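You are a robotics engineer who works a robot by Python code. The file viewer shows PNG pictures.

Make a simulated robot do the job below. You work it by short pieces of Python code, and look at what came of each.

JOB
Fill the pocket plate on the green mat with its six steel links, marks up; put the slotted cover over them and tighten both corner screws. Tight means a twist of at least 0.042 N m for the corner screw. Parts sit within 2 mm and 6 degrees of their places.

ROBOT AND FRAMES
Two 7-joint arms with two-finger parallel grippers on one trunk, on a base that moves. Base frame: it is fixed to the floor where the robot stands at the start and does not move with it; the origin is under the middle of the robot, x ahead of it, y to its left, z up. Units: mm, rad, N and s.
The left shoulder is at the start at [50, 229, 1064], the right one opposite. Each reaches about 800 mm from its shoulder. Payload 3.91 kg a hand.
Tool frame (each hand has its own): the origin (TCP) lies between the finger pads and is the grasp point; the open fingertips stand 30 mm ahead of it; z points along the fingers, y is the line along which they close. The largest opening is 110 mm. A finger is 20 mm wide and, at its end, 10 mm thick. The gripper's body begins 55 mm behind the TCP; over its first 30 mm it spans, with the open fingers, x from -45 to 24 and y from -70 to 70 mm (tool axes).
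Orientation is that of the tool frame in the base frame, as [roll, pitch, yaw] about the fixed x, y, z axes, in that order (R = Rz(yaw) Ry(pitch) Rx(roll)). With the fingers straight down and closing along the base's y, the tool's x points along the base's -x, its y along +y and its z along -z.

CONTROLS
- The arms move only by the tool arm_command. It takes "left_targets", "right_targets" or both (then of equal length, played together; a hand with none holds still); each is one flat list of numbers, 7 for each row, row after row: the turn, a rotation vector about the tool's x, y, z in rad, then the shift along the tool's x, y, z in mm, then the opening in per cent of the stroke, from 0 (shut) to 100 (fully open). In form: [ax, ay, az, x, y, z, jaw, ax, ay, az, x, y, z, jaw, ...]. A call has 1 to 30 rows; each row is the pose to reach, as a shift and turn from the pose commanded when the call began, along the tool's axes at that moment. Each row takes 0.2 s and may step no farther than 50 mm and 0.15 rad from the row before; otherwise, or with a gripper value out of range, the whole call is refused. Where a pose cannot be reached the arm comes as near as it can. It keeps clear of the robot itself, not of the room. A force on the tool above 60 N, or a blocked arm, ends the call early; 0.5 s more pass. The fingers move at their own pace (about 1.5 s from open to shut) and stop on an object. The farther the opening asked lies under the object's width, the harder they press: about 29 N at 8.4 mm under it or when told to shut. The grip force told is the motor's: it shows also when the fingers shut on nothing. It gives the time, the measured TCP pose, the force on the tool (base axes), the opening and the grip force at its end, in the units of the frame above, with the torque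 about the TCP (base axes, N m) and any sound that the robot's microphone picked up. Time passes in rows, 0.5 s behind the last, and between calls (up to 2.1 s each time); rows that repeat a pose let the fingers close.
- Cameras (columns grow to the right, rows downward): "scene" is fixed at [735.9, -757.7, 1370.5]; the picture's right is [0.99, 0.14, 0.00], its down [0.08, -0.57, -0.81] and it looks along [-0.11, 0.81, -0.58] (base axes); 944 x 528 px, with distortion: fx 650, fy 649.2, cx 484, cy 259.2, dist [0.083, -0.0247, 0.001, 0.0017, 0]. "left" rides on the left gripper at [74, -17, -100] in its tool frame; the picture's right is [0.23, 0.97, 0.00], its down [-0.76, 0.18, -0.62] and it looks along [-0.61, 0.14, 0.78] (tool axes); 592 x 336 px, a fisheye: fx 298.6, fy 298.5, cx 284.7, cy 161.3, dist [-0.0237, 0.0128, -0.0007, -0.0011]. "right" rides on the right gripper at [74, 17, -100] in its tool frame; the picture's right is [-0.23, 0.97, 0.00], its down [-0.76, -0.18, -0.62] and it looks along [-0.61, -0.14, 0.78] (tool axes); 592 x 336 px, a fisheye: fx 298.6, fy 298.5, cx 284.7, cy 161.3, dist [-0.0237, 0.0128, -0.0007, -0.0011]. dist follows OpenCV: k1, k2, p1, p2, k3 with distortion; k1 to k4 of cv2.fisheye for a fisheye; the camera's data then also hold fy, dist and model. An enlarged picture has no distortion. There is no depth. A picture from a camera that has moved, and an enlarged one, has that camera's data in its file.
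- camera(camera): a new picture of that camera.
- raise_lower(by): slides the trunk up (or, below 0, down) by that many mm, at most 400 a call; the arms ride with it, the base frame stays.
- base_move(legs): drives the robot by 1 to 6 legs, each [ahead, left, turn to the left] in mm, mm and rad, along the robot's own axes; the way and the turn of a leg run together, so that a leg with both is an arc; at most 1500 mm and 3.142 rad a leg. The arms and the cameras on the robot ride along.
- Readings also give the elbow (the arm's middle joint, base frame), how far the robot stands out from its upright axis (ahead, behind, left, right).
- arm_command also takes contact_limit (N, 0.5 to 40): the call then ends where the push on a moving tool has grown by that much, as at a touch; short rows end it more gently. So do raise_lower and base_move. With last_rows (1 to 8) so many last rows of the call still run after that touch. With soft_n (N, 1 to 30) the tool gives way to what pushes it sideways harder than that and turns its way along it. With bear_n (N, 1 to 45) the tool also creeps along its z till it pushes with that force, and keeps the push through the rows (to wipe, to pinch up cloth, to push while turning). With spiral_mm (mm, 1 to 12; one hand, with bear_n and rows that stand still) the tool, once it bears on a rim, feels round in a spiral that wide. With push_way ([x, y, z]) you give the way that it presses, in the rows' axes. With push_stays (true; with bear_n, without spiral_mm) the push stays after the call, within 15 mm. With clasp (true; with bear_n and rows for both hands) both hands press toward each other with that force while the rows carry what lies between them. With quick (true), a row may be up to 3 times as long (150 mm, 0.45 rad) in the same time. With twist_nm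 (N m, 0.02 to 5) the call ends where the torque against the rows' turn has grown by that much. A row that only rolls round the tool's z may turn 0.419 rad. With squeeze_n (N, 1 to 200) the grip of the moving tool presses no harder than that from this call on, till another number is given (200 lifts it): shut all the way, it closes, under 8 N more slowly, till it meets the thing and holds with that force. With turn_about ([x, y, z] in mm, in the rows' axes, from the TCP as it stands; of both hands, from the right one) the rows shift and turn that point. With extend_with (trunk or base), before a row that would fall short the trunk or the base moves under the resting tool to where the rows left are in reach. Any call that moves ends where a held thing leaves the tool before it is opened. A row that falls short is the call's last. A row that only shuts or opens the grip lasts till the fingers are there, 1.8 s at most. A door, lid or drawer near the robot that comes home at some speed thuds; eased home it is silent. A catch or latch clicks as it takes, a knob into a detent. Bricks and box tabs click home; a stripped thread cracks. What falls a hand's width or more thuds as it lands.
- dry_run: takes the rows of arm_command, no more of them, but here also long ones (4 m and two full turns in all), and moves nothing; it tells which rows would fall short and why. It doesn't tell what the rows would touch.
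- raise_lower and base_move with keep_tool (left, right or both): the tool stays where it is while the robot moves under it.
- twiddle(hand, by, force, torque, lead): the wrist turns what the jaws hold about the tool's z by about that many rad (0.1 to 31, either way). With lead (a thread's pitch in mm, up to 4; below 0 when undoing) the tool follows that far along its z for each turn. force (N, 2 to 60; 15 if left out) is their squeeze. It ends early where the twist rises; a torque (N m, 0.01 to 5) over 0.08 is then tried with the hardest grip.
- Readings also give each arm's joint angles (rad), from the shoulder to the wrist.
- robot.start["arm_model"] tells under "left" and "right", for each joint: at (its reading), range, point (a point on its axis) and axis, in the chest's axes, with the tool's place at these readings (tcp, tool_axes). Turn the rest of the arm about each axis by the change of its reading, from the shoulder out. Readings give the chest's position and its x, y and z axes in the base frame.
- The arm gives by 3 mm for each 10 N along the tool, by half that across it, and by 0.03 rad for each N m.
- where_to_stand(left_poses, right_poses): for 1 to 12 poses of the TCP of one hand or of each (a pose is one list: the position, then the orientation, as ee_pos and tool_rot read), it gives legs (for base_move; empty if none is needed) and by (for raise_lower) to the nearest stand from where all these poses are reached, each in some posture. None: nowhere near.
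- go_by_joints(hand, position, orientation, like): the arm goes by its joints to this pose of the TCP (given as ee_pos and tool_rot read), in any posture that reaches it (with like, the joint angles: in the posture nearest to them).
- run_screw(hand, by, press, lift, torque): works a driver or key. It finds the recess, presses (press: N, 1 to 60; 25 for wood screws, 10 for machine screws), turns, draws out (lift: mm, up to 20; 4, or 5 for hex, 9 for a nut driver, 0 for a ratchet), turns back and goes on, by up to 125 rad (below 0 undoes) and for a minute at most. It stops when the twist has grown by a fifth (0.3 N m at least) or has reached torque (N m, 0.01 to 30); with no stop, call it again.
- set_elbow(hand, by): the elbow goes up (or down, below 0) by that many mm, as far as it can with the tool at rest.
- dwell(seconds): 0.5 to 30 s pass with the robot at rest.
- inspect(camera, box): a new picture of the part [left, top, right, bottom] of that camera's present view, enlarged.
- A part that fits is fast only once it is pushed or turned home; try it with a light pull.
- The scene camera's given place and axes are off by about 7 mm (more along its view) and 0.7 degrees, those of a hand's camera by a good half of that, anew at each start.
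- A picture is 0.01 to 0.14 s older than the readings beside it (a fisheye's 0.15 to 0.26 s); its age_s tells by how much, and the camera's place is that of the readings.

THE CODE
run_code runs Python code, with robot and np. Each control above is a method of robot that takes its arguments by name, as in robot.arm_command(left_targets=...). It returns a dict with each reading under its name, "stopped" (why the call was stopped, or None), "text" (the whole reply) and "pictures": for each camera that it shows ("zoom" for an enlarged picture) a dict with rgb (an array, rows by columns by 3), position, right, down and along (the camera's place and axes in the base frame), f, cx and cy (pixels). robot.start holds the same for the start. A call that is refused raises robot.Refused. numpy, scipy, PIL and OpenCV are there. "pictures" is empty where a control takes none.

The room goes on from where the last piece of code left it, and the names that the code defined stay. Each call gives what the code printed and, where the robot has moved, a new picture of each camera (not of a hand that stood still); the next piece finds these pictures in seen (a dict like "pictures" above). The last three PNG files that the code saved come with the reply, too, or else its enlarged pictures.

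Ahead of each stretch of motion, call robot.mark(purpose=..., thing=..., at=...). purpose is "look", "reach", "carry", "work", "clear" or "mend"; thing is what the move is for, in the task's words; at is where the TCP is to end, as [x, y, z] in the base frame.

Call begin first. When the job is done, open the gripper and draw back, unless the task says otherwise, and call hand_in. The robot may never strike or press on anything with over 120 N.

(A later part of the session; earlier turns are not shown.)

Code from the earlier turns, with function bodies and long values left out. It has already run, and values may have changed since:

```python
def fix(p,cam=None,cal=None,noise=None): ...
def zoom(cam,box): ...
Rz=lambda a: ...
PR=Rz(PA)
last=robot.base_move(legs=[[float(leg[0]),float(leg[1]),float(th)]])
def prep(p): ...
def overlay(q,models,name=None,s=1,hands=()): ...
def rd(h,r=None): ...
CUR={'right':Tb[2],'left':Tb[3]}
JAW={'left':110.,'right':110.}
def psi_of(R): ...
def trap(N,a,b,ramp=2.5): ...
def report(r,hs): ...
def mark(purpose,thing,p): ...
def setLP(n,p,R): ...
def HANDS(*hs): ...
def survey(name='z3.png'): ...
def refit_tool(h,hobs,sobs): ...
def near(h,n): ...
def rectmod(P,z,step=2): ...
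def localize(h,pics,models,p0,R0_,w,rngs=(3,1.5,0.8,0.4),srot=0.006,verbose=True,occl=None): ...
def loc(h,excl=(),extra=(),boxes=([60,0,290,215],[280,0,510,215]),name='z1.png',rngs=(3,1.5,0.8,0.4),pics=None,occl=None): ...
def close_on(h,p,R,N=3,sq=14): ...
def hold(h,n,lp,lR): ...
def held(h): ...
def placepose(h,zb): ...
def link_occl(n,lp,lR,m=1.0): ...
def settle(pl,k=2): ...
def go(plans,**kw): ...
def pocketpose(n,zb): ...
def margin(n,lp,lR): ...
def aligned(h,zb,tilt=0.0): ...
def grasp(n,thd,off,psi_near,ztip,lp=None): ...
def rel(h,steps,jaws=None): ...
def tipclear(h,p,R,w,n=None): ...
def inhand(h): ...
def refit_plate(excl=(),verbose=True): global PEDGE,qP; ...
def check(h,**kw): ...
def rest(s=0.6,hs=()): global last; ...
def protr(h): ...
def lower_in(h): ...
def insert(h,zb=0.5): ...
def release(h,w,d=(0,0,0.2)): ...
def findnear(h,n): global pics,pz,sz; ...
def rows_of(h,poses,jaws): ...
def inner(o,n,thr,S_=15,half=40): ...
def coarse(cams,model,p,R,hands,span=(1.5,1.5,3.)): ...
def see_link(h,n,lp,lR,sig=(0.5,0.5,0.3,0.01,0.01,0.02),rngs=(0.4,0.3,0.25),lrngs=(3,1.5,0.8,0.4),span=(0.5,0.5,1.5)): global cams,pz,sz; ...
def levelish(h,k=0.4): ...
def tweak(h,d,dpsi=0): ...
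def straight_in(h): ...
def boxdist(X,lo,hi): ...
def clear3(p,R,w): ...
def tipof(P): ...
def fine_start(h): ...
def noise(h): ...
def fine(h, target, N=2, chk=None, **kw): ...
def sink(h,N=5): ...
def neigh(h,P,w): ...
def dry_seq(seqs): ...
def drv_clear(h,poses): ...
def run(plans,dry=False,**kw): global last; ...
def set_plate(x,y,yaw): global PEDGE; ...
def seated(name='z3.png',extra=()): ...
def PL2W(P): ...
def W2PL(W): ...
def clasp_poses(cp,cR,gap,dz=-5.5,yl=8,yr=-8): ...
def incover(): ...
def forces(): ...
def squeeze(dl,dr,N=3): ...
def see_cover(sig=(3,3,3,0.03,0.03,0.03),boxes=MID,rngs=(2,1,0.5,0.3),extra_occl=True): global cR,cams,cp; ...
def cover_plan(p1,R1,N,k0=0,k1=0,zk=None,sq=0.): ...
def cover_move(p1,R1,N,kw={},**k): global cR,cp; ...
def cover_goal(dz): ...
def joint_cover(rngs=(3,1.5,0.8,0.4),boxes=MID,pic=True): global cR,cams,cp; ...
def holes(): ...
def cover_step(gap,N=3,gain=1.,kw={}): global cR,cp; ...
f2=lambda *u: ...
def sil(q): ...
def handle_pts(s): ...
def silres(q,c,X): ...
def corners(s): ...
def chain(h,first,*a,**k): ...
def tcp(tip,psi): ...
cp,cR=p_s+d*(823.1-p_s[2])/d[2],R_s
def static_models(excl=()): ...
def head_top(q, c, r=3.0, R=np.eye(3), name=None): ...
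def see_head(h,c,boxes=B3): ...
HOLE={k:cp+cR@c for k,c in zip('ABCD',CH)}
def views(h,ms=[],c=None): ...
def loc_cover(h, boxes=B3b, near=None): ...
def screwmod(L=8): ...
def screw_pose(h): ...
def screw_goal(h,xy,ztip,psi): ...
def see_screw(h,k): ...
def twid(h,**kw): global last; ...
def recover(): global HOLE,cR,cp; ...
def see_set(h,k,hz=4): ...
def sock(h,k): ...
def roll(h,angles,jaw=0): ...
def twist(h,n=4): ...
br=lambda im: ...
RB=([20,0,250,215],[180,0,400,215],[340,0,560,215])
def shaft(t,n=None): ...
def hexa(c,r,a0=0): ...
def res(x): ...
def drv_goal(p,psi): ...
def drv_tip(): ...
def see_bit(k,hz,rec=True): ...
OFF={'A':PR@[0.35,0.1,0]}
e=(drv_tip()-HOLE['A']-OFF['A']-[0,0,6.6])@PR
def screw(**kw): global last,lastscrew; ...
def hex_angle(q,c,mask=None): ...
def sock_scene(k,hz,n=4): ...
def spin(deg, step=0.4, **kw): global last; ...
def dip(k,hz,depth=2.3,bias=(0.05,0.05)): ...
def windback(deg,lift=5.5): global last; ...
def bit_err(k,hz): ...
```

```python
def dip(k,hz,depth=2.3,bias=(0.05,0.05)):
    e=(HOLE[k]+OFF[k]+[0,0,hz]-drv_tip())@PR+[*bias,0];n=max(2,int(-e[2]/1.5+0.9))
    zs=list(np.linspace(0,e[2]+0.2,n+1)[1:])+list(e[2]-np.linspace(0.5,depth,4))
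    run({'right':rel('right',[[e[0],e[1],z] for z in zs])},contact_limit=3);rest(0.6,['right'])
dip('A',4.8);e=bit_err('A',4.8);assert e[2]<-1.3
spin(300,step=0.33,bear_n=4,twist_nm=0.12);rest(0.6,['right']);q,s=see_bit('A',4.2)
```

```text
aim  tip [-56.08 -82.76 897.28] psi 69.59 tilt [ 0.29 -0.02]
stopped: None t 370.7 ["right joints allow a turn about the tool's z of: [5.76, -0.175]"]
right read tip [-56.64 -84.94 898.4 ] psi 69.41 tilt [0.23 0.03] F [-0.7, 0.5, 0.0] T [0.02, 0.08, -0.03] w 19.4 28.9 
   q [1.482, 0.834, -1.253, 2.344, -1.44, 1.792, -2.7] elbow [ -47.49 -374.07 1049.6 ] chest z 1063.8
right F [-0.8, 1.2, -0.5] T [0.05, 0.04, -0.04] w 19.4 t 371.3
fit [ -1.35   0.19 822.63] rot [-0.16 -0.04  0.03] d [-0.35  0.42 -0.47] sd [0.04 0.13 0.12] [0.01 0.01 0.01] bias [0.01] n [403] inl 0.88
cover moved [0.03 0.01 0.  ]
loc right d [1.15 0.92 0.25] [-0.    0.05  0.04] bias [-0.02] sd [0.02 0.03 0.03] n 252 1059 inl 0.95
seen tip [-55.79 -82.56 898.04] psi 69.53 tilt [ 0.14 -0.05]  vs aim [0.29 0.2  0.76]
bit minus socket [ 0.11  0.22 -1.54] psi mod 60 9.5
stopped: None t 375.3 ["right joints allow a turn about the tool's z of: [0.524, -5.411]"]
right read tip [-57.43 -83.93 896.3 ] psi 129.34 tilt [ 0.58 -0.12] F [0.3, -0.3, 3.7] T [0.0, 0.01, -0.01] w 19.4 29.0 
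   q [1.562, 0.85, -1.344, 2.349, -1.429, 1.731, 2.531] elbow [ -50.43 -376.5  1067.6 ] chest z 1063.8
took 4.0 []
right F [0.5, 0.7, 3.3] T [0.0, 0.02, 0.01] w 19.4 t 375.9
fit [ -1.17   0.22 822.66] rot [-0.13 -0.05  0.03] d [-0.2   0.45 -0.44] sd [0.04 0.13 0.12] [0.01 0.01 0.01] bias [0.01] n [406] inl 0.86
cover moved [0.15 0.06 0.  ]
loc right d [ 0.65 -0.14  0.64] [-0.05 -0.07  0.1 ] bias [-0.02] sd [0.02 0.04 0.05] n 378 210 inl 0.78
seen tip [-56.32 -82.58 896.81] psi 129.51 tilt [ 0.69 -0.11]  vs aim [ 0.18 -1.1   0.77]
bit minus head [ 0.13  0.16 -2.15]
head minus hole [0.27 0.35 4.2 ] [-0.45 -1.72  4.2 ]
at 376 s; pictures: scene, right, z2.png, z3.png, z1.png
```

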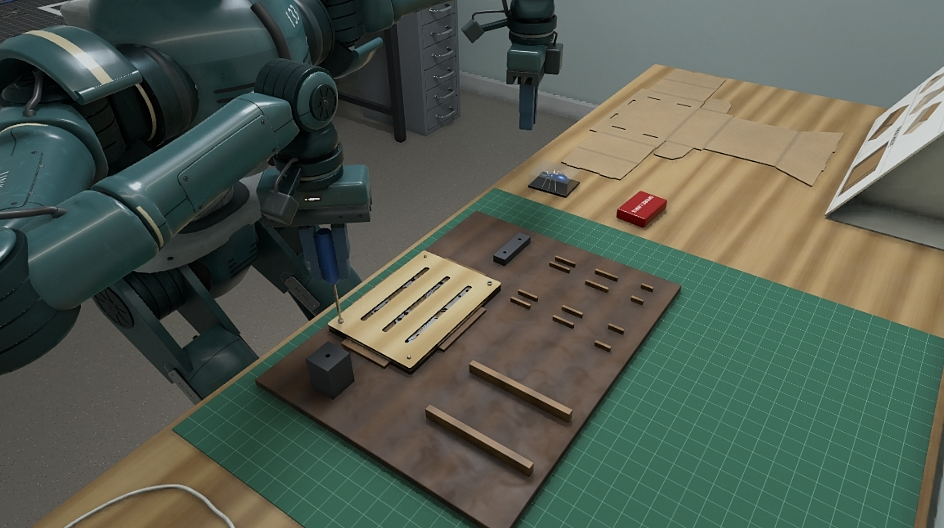

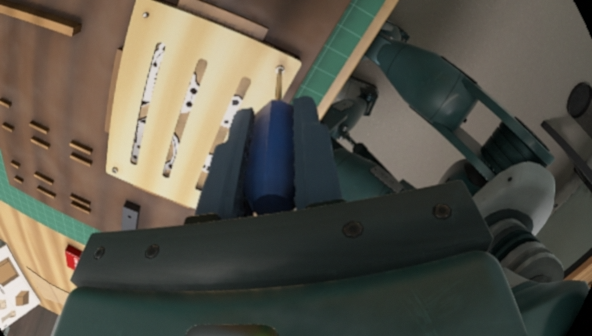

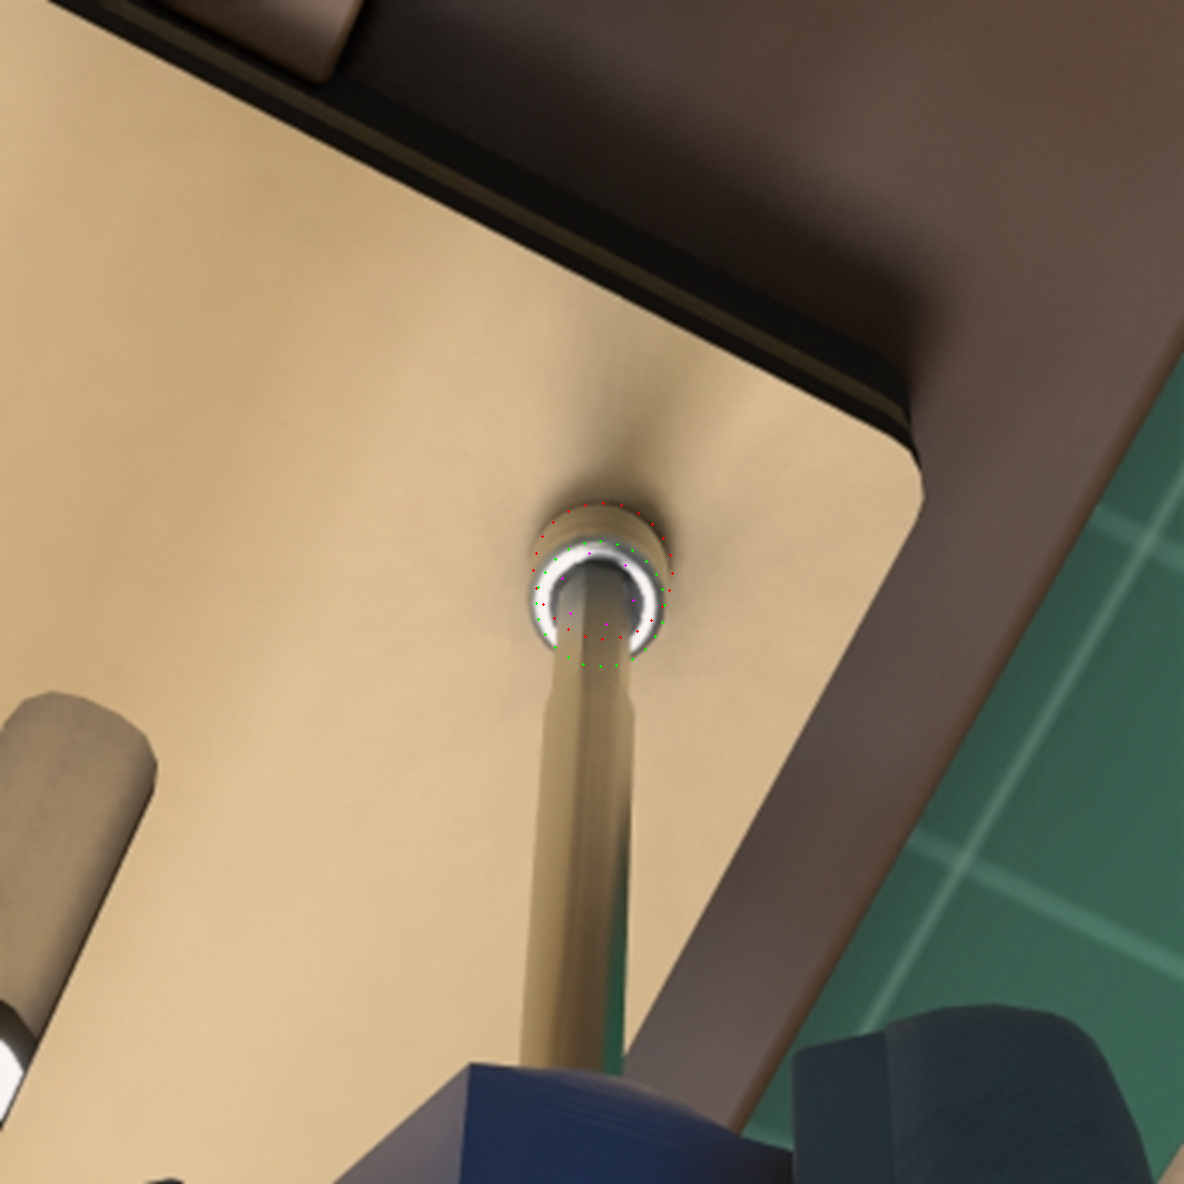

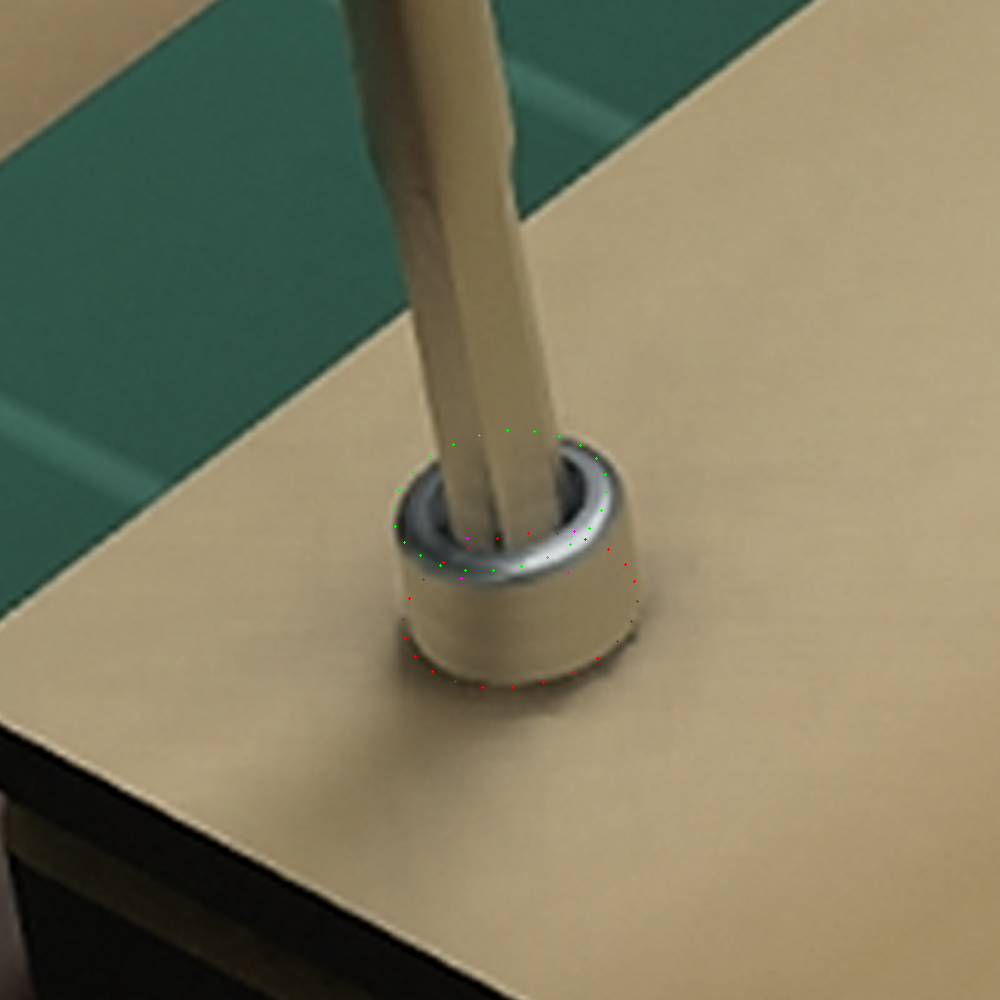

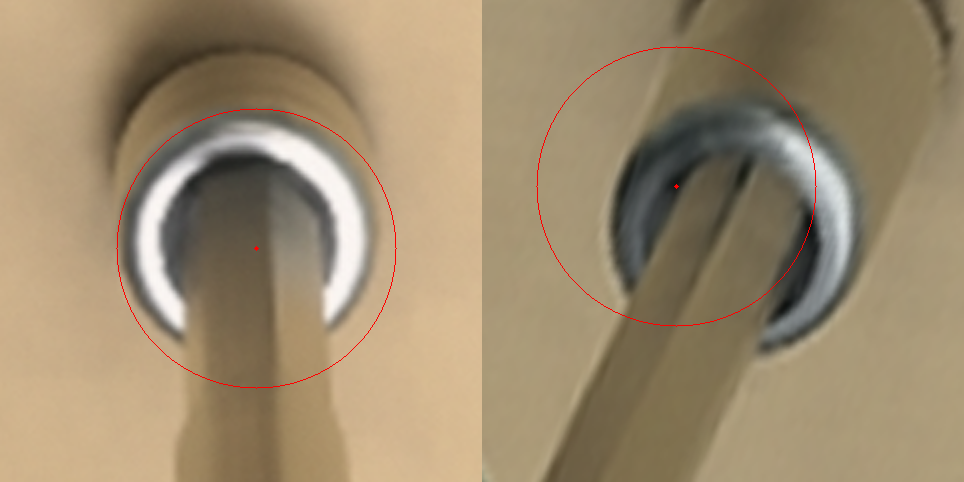

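```python
windback(302,lift=6.5);e=bit_err('A',4.2);a=sock_scene('A',4.2);assert e[2]>0.7
dip('A',4.2);e=bit_err('A',4.2);assert e[2]<-1.2
spin(150,step=0.1,bear_n=4,twist_nm=0.08);twist('right',3);q,s=see_bit('A',3.95)
```

```text
stopped: None t 380.2 ["right joints allow a turn about the tool's z of: [5.76, -0.175]"]
right read tip [-58.18 -83.81 901.01] psi 71.64 tilt [0.43 0.1 ] F [0.2, -0.3, -0.6] T [0.01, 0.04, -0.02] w 19.4 29.0 
   q [1.464, 0.831, -1.236, 2.347, -1.449, 1.803, -2.731] elbow [ -49.88 -375.79 1050.  ] chest z 1067.3
fit [ -1.16   0.2  822.69] rot [-0.12 -0.04  0.03] d [-0.34  0.36 -0.41] sd [0.04 0.13 0.12] [0.01 0.01 0.01] bias [0.01] n [406] inl 0.86
cover moved [-0.01  0.    0.  ]
loc right d [1.81 0.38 0.64] [ 0.07  0.02 -0.12] bias [-0.02] sd [0.02 0.03 0.03] n 254 1024 inl 0.95
seen tip [-56.07 -82.11 902.  ] psi 71.55 tilt [0.37 0.06]  vs aim [0.93 0.35 0.49]
bit minus socket [-0.09  0.78  3.03] psi mod 60 11.6
socket corners at 1.1 deg (q 0.24)
aim  tip [-55.93 -82.84 896.68] psi 71.55 tilt [0.37 0.06]
stopped: stopped in row 6 (right hand): the force on the tool changed by as much as was asked; the commanded pose now lies on the row's line, as far along as the tool got t 382.8 ["right joints allow a turn about the tool's z of: [5.76, -0.175]", "stopped in row 6 (right hand): the force on the tool changed by as much as was asked; the commanded pose now lies on the row's line, as far along as the tool got"]
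right read tip [-56.98 -85.66 897.5 ] psi 71.53 tilt [0.38 0.12] F [0.6, -0.5, 0.7] T [0.08, -0.03, 0.0] w 19.4 29.3 
   q [1.45, 0.84, -1.243, 2.351, -1.464, 1.794, -2.738] elbow [ -50.33 -375.56 1049.2 ] chest z 1067.3
right F [0.7, 1.3, -0.1] T [0.04, 0.03, 0.03] w 19.4 t 383.4
fit [ -1.16   0.09 822.64] rot [-0.04 -0.04  0.03] d [-0.32  0.25 -0.46] sd [0.04 0.13 0.12] [0.02 0.01 0.01] bias [0.01] n [405] inl 0.85
cover moved [ 0.05 -0.16  0.  ]
loc right d [ 2.22  1.71 -0.69] [ 0.04  0.01 -0.01] bias [-0.02] sd [0.02 0.03 0.03] n 245 1039 inl 0.96
seen tip [-55.75 -83.13 896.87] psi 71.52 tilt [0.35 0.15]  vs aim [ 1.24  2.53 -0.64]
bit minus socket [ 0.05  0.12 -2.11] psi mod 60 11.5
stopped: None t 389.6 ["right joints allow a turn about the tool's z of: [3.142, -2.793]"]
right read tip [-56.89 -85.15 897.1 ] psi -78.14 tilt [ 0.45 -0.02] F [-0.6, 1.4, 3.4] T [0.13, 0.0, -0.02] w 19.4 29.0 
   q [1.477, 0.84, -1.272, 2.349, -1.461, 1.778, -0.126] elbow [ -50.15 -375.47 1056.1 ] chest z 1067.3
took 6.2000000000000455 []
Tz [-0.02, 0.0, 0.01, 0.0] mean -0.003 F [-0.3   1.48  3.06] grip 19.4 29.1
fit [ -1.07   0.03 822.63] rot [ 0.03 -0.05  0.03] d [-0.28  0.35 -0.47] sd [0.04 0.13 0.12] [0.02 0.01 0.01] bias [0.01] n [407] inl 0.85
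cover moved [ 0.09 -0.06  0.  ]
loc right d [ 1.06 -0.02  0.03] [ 0.23 -0.02 -0.08] bias [-0.03] sd [0.03 0.03 0.05] n 246 421 inl 0.91
seen tip [-55.29 -83.48 896.77] psi -78.31 tilt [0.26 0.36]  vs aim [ 0.33 -0.83  0.4 ]
bit minus head [ 0.42 -0.23 -1.95]
head minus hole [ 0.07 -0.02  3.95] [-0.01 -1.01  3.95]
at 391 s; pictures: scene, right, z2.png, z3.png, z1.png
```

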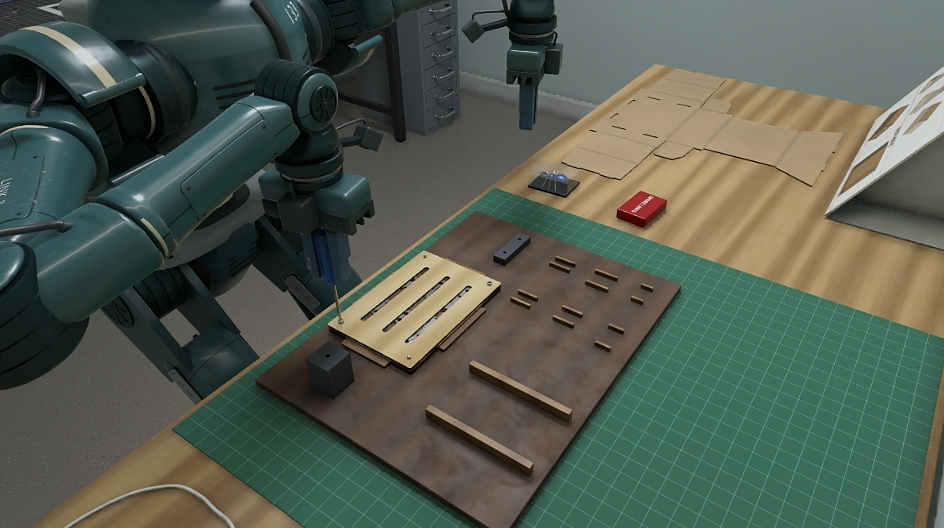

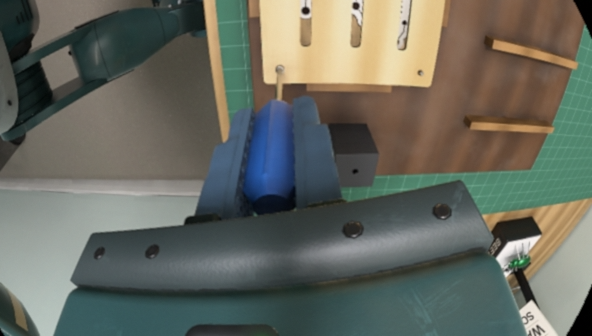

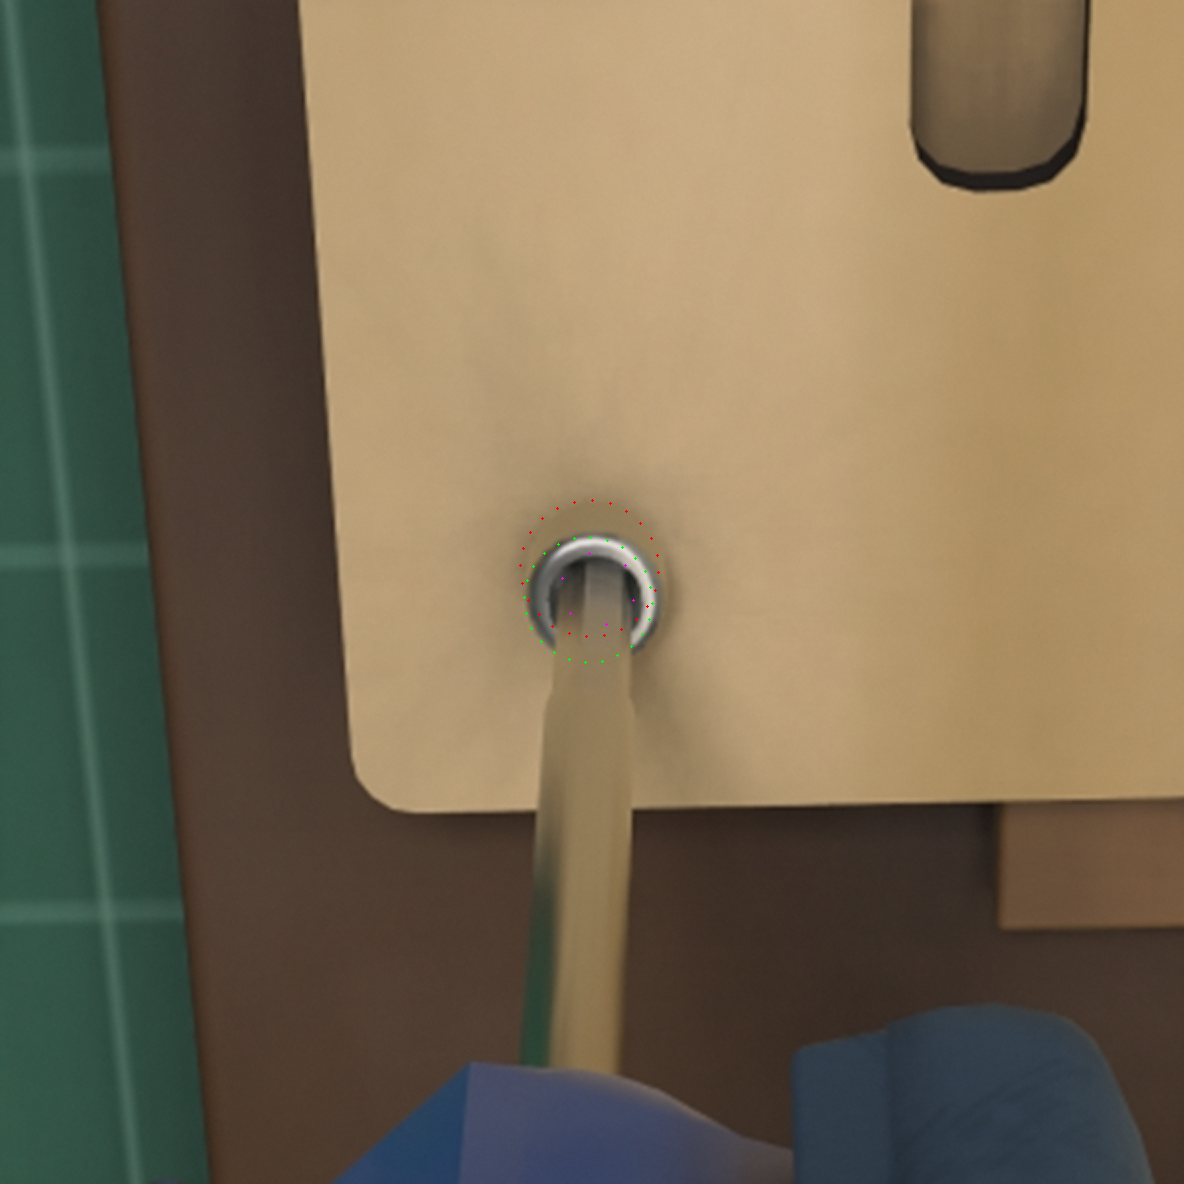

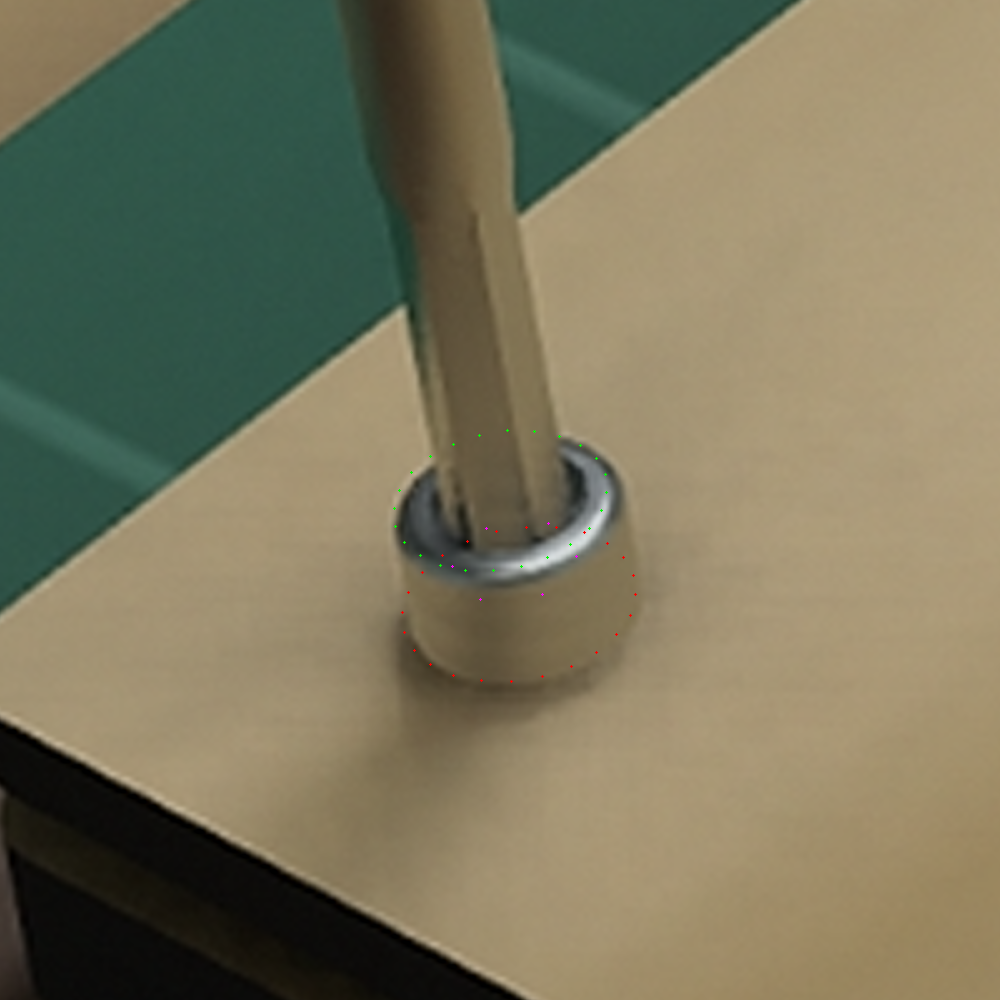

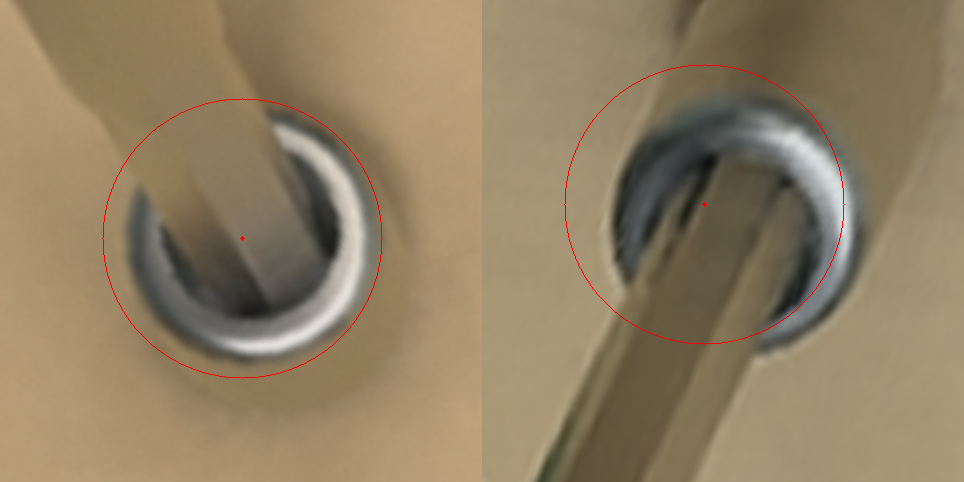

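```python
spin(80,step=0.05,bear_n=4,twist_nm=0.08);twist('right',4);q,s=see_bit('A',3.9)
```

```text
stopped: None t 398.2 ["right joints allow a turn about the tool's z of: [1.745, -4.189]"]
right read tip [-56.71 -85.31 897.  ] psi -158.30 tilt [0.54 0.18] F [-0.1, -0.6, 6.5] T [0.0, 0.02, 0.05] w 19.4 28.6 
   q [1.492, 0.846, -1.288, 2.351, -1.457, 1.763, 1.271] elbow [ -49.51 -378.39 1056.4 ] chest z 1067.3
took 7.099999999999966 []
Tz [0.05, 0.06, 0.0, 0.07, 0.05] mean 0.046 F [-0.15  0.02  6.01] grip 19.4 29.0
fit [ -1.03   0.06 822.59] rot [-0.   -0.07  0.06] d [-0.34  0.44 -0.51] sd [0.04 0.13 0.12] [0.02 0.01 0.01] bias [0.01] n [406] inl 0.86
cover moved [ 0.07 -0.    0.  ]
loc right d [ 0.8   0.76 -0.43] [ 0.08 -0.   -0.06] bias [-0.03] sd [0.05 0.04 0.03] n 292 374 inl 0.89
seen tip [-55.6  -83.35 896.41] psi -158.50 tilt [0.48 0.21]  vs aim [-0.39  0.07 -0.26]
bit minus head [ 0.1  -0.15 -2.2 ]
head minus hole [ 0.24 -0.27  3.9 ] [-0.29 -1.7   3.9 ]
at 400 s; pictures: scene, right, z2.png, z3.png, z1.png
```

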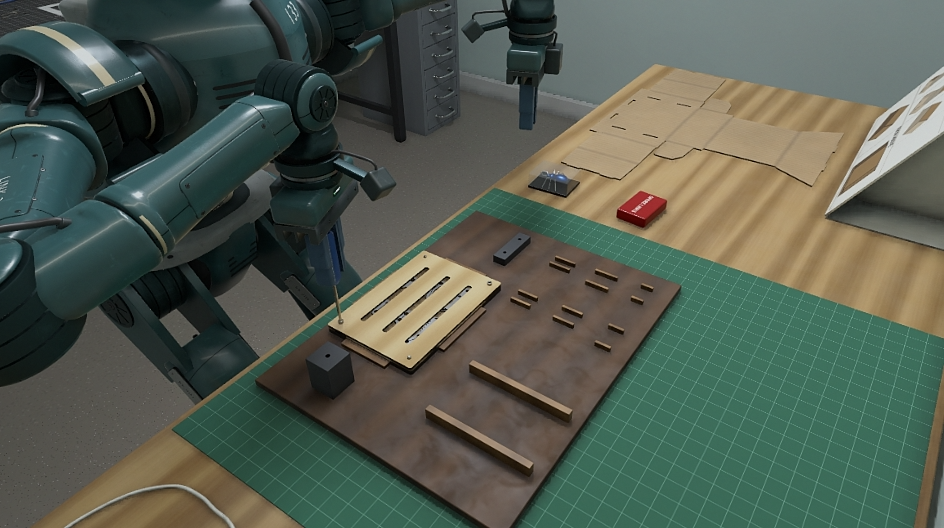

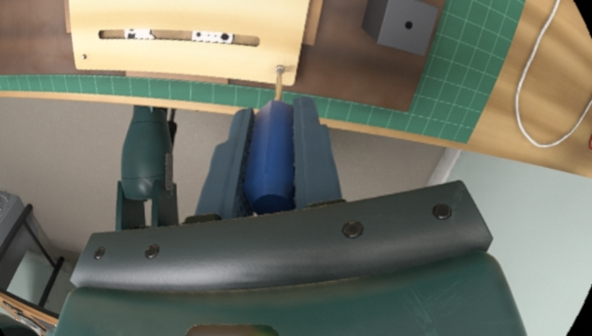

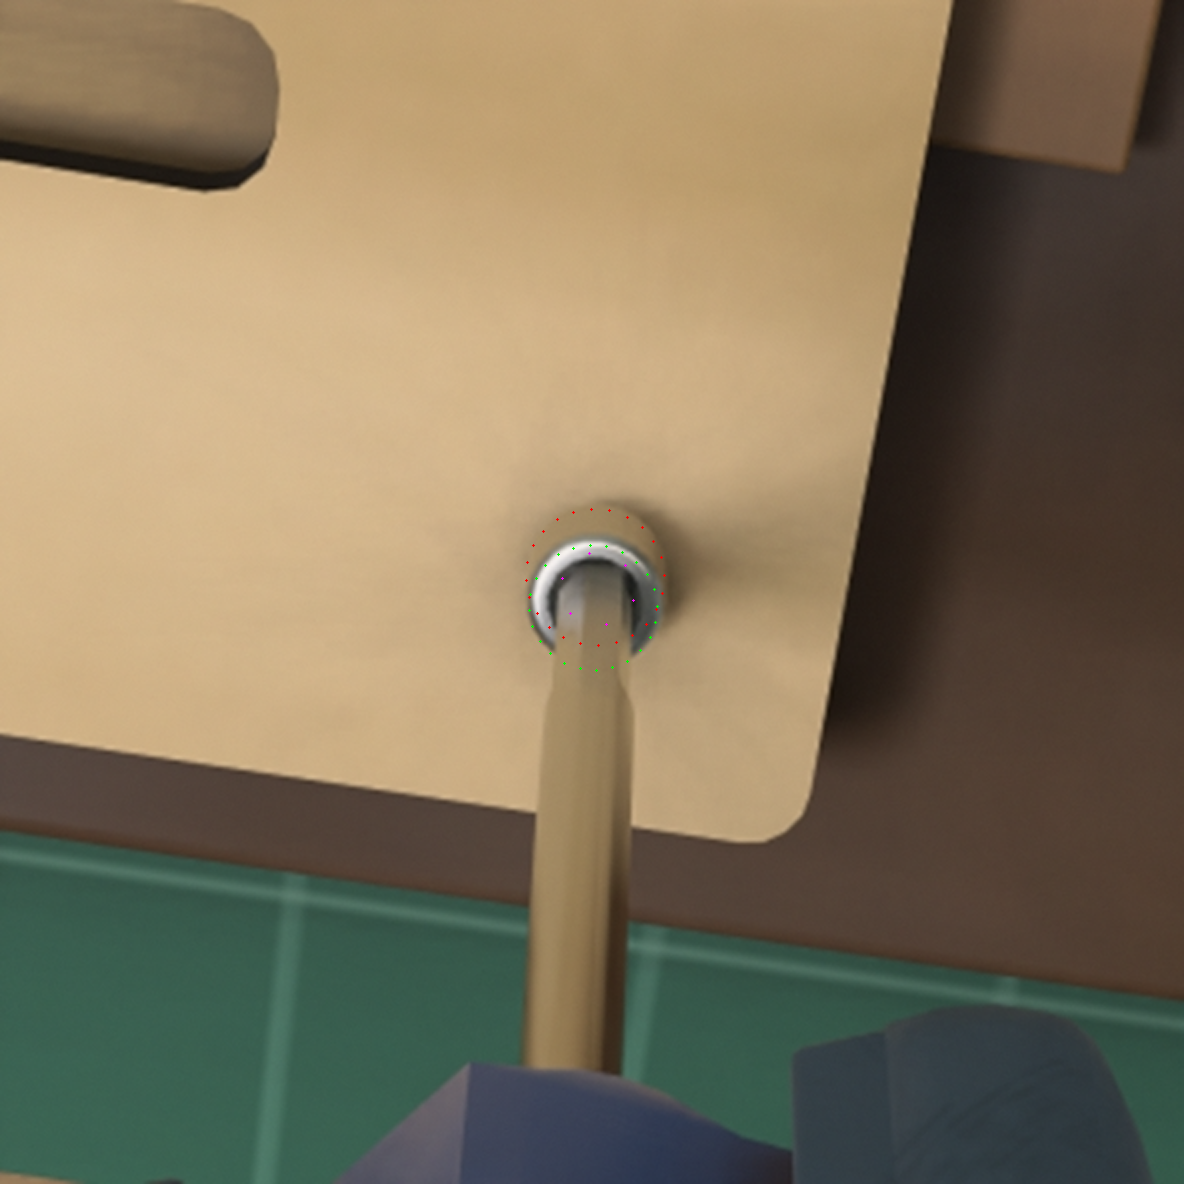

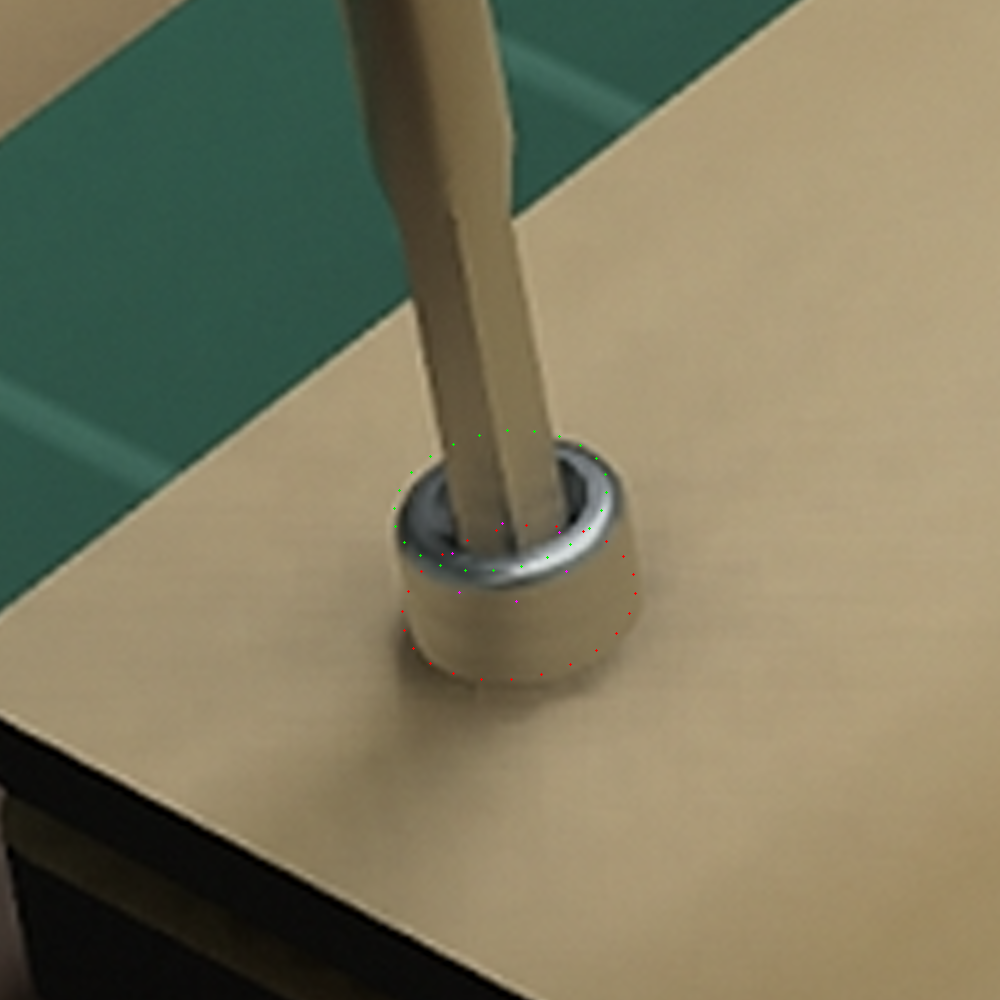

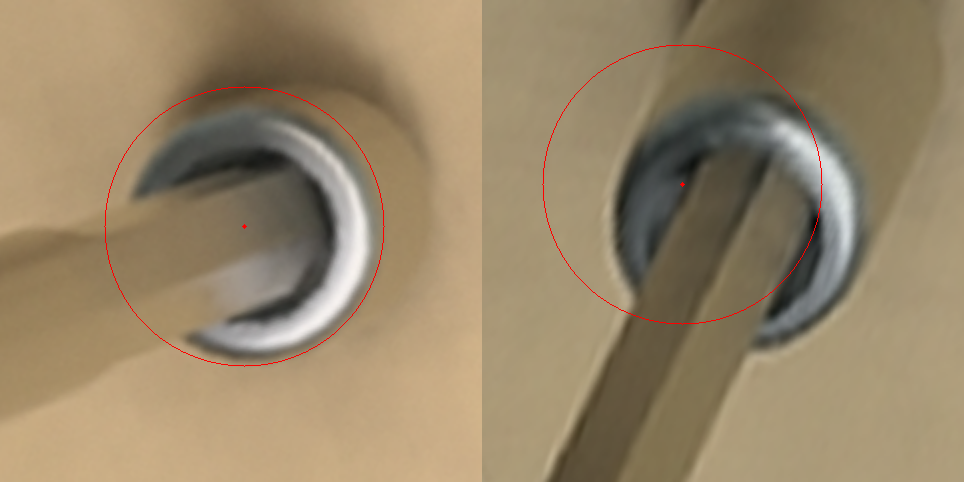

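```python
spin(12,step=0.04,twist_nm=0.05);T=twist('right',6)
```

```text
stopped: stopped in row 7 (right hand): the torque grew by the amount asked; the commanded pose is now the measured one t 403.2 ["right joints allow a turn about the tool's z of: [1.571, -4.363]", 'stopped in row 7 (right hand): the torque grew by the amount asked; the commanded pose is now the measured one']
right read tip [-56.74 -85.21 897.  ] psi -168.90 tilt [0.39 0.11] F [0.2, -0.6, -0.3] T [0.03, 0.02, 0.05] w 19.4 28.9 
   q [1.496, 0.845, -1.292, 2.351, -1.456, 1.763, 1.457] elbow [ -48.94 -379.11 1058.6 ] chest z 1067.2
took 2.8999999999999773 []
Tz [0.05, 0.06, 0.06, 0.05, 0.1, 0.08, 0.03] mean 0.061 F [ 0.11 -0.27 -0.02] grip 19.4 29.3
at 406 s; pictures: scene, right
```

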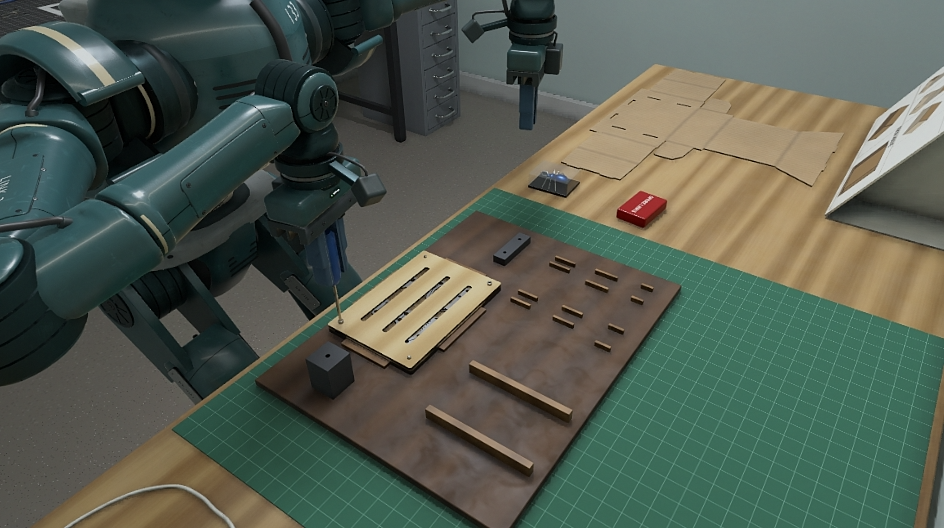

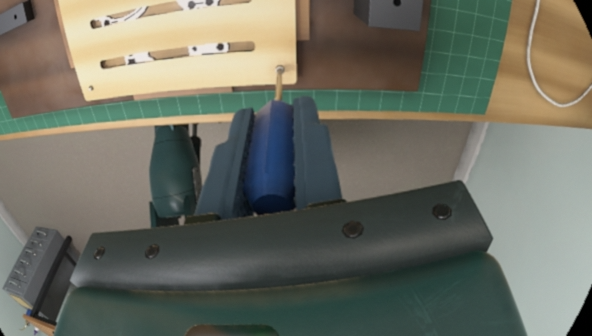

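```python
e=bit_err('A',3.85);OFF['B']=PR@[0.2,0.1,0];a=sock_scene('B',3.85);assert 30<a<50
psiB=(a+40.4)/2-180
p,R=CUR['right'];R1=R@Rz(np.radians(-3))
r0=([(p+[0,0,z],R1) for z in(0,1.5,5,11)],[0]*4)
gr=drv_goal(HOLE['B']+OFF['B']+[0,0,3.85+5],psiB)
JAW['right']=0
pl=chain('right',r0,*gr,12,k1=2,zk=[(1,914),(4,922),(8,916)])
mark('carry','screwdriver to the other corner screw',gr[0])
go({'right':pl});rest(0.8,['right']);q,s=see_bit('B',3.85);print(hex_angle(q,HOLE['B']+OFF['B']+[0,0,3.85]),sock_scene('A',3.85))
```

```text
fit [ -1.02   0.09 822.6 ] rot [-0.05 -0.05  0.04] d [-0.4   0.47 -0.5 ] sd [0.04 0.14 0.12] [0.02 0.01 0.01] bias [0.01] n [406] inl 0.85
cover moved [0.   0.03 0.  ]
loc right d [ 0.86  0.71 -0.25] [-0.09 -0.07 -0.05] bias [-0.01] sd [0.05 0.03 0.03] n 338 323 inl 0.86
seen tip [-55.73 -83.17 896.45] psi -168.85 tilt [0.52 0.09]  vs aim [-0.11 -0.02  0.05]
bit minus socket [-0.23 -0.22 -2.14] psi mod 60 11.2
socket corners at 34.0 deg (q 0.35)
aim  tip [ 54.74  82.37 903.82] psi -142.79 tilt [-0.  0.]
stopped: None t 409.8 ["right joints allow a turn about the tool's z of: [2.094, -3.84]"]
right read tip [ 53.4   81.05 901.31] psi -142.83 tilt [-1.12 -0.52] F [-4.8, -0.7, -1.2] T [-0.12, 0.48, -0.01] w 19.4 28.7 
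   q [1.597, 0.257, -1.422, 1.578, -1.525, 1.737, 0.822] elbow [  11.09 -206.61 1076.8 ] chest z 1066.3
right F [-4.5, -0.8, -0.5] T [-0.08, 0.52, 0.0] w 19.4 t 410.6
Traceback (most recent call last):
  File "code115", line 6, in see_bit
    if rec: recover()
            ~~~~~~~^^
  File "code100", line 4, in recover
    p_s,R_s=fitobj([sC],CMOD,cp,cR,HANDS(*BOTH),rngs=(2,1,0.5,0.3),thr=15)
            ~~~~~~^^^^^^^^^^^^^^^^^^^^^^^^^^^^^^^^^^^^^^^^^^^^^^^^^^^^^^^^
  File "code26", line 13, in fitobj
    r=opt.least_squares(res,x,x_scale='jac');x=r.x
  File "code26", line 11, in res
    r=np.concatenate([(((proj(q,M@R.T+p)-u)*n).sum(1)/sc+x[6+j])/0.1 for q,M,u,n,sc,j in data]);c=max(1,rng*2);res.r=r
ValueError: need at least one array to concatenate
at 411 s; pictures: scene, right, 886_zoom.png, 887_zoom.png, 891_zoom.png
```

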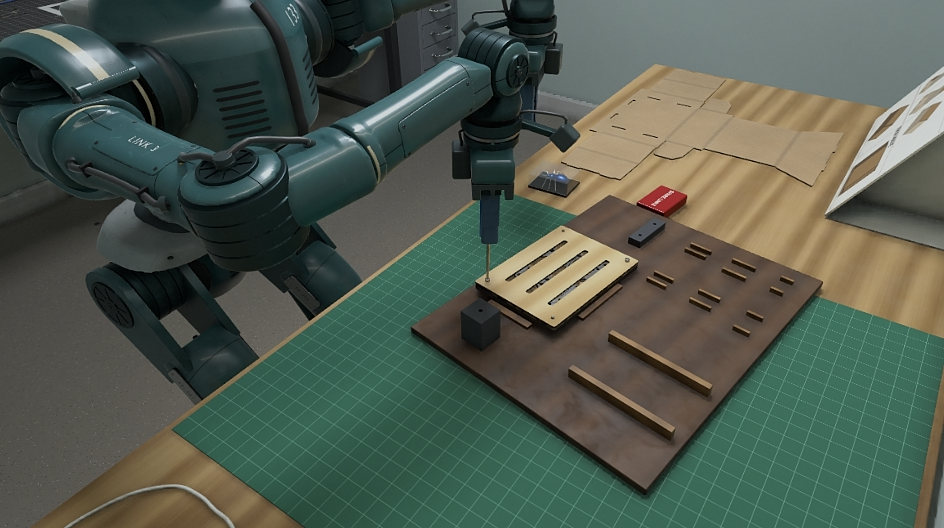

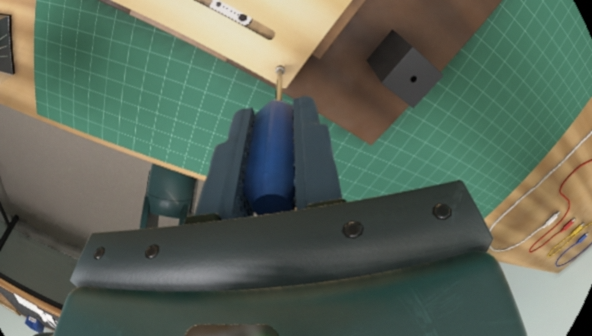

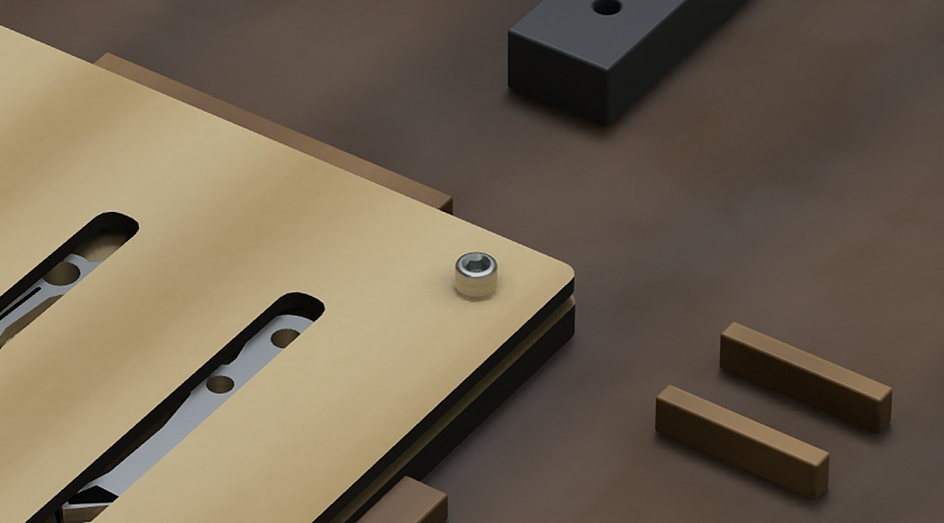

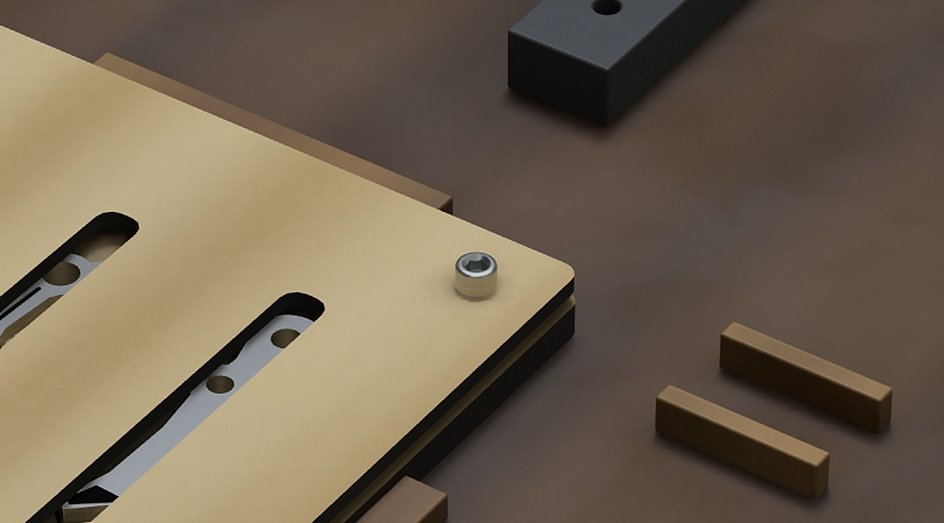

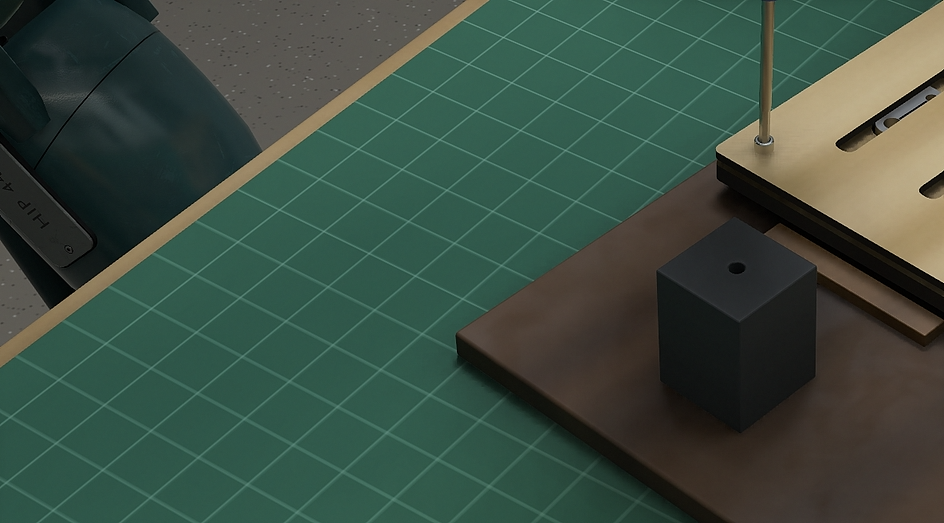

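```python
CP0,CR0=cp.copy(),cR.copy();HOLE0=dict(HOLE)
sA=fix(prep(zoom('scene',[450,205,690,340])));overlay(sA,[],'z1.png',1.6)
sB=fix(prep(zoom('scene',[590,160,750,250])));overlay(sB,[],'z2.png',1.5)
sD=fix(prep(zoom('scene',[440,250,550,312])));overlay(sD,[],'z3.png',1.5)
print(last['text'])
```

```text
time_s: 410.6
left_ee_pos: [664.7, 180.2, 961.7]
left_tool_rot: [-3.141, 0.0, 3.048]
left_contact_force: [0.3, 0.2, 0.3]
left_mean force: [-0.06, 0.02, 0.3]
left_ft_torque: [-0.02, 0.01, -0.02]
left_grip_width: 13.0
left_gripper_force: 0.0
left_joint angles: [1.716, 1.079, -1.442, 2.08, -1.382, 1.761, -1.904]
left_elbow: [575.9, 461.7, 1092.3]
right_ee_pos: [644.2, -85.7, 932.0]
right_tool_rot: [-3.137, 0.021, 0.201]
right_contact_force: [-4.5, -0.8, -0.5]
right_mean force: [-4.89, -1.1, -1.13]
right_ft_torque: [-0.08, 0.52, 0.0]
right_grip_width: 19.4
right_gripper_force: 28.7
right_joint angles: [1.597, 0.257, -1.422, 1.578, -1.525, 1.737, 0.822]
right_elbow: [476.9, -325.5, 1076.8]
trunk travel left (down, up): [-288.0, 215.0]
robot x, y, heading: [221.7, 55.0, -0.303]
stands out: [541.0, 295.0, 556.0, 348.0]
chest position: [224.0, 54.8, 1066.3]
chest axes: [[0.9532, -0.3022, 0.0003], [0.3022, 0.9532, 0.0002], [-0.0004, -0.0001, 1.0]]
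at 411 s; pictures: z1.png, z2.png, z3.png
```

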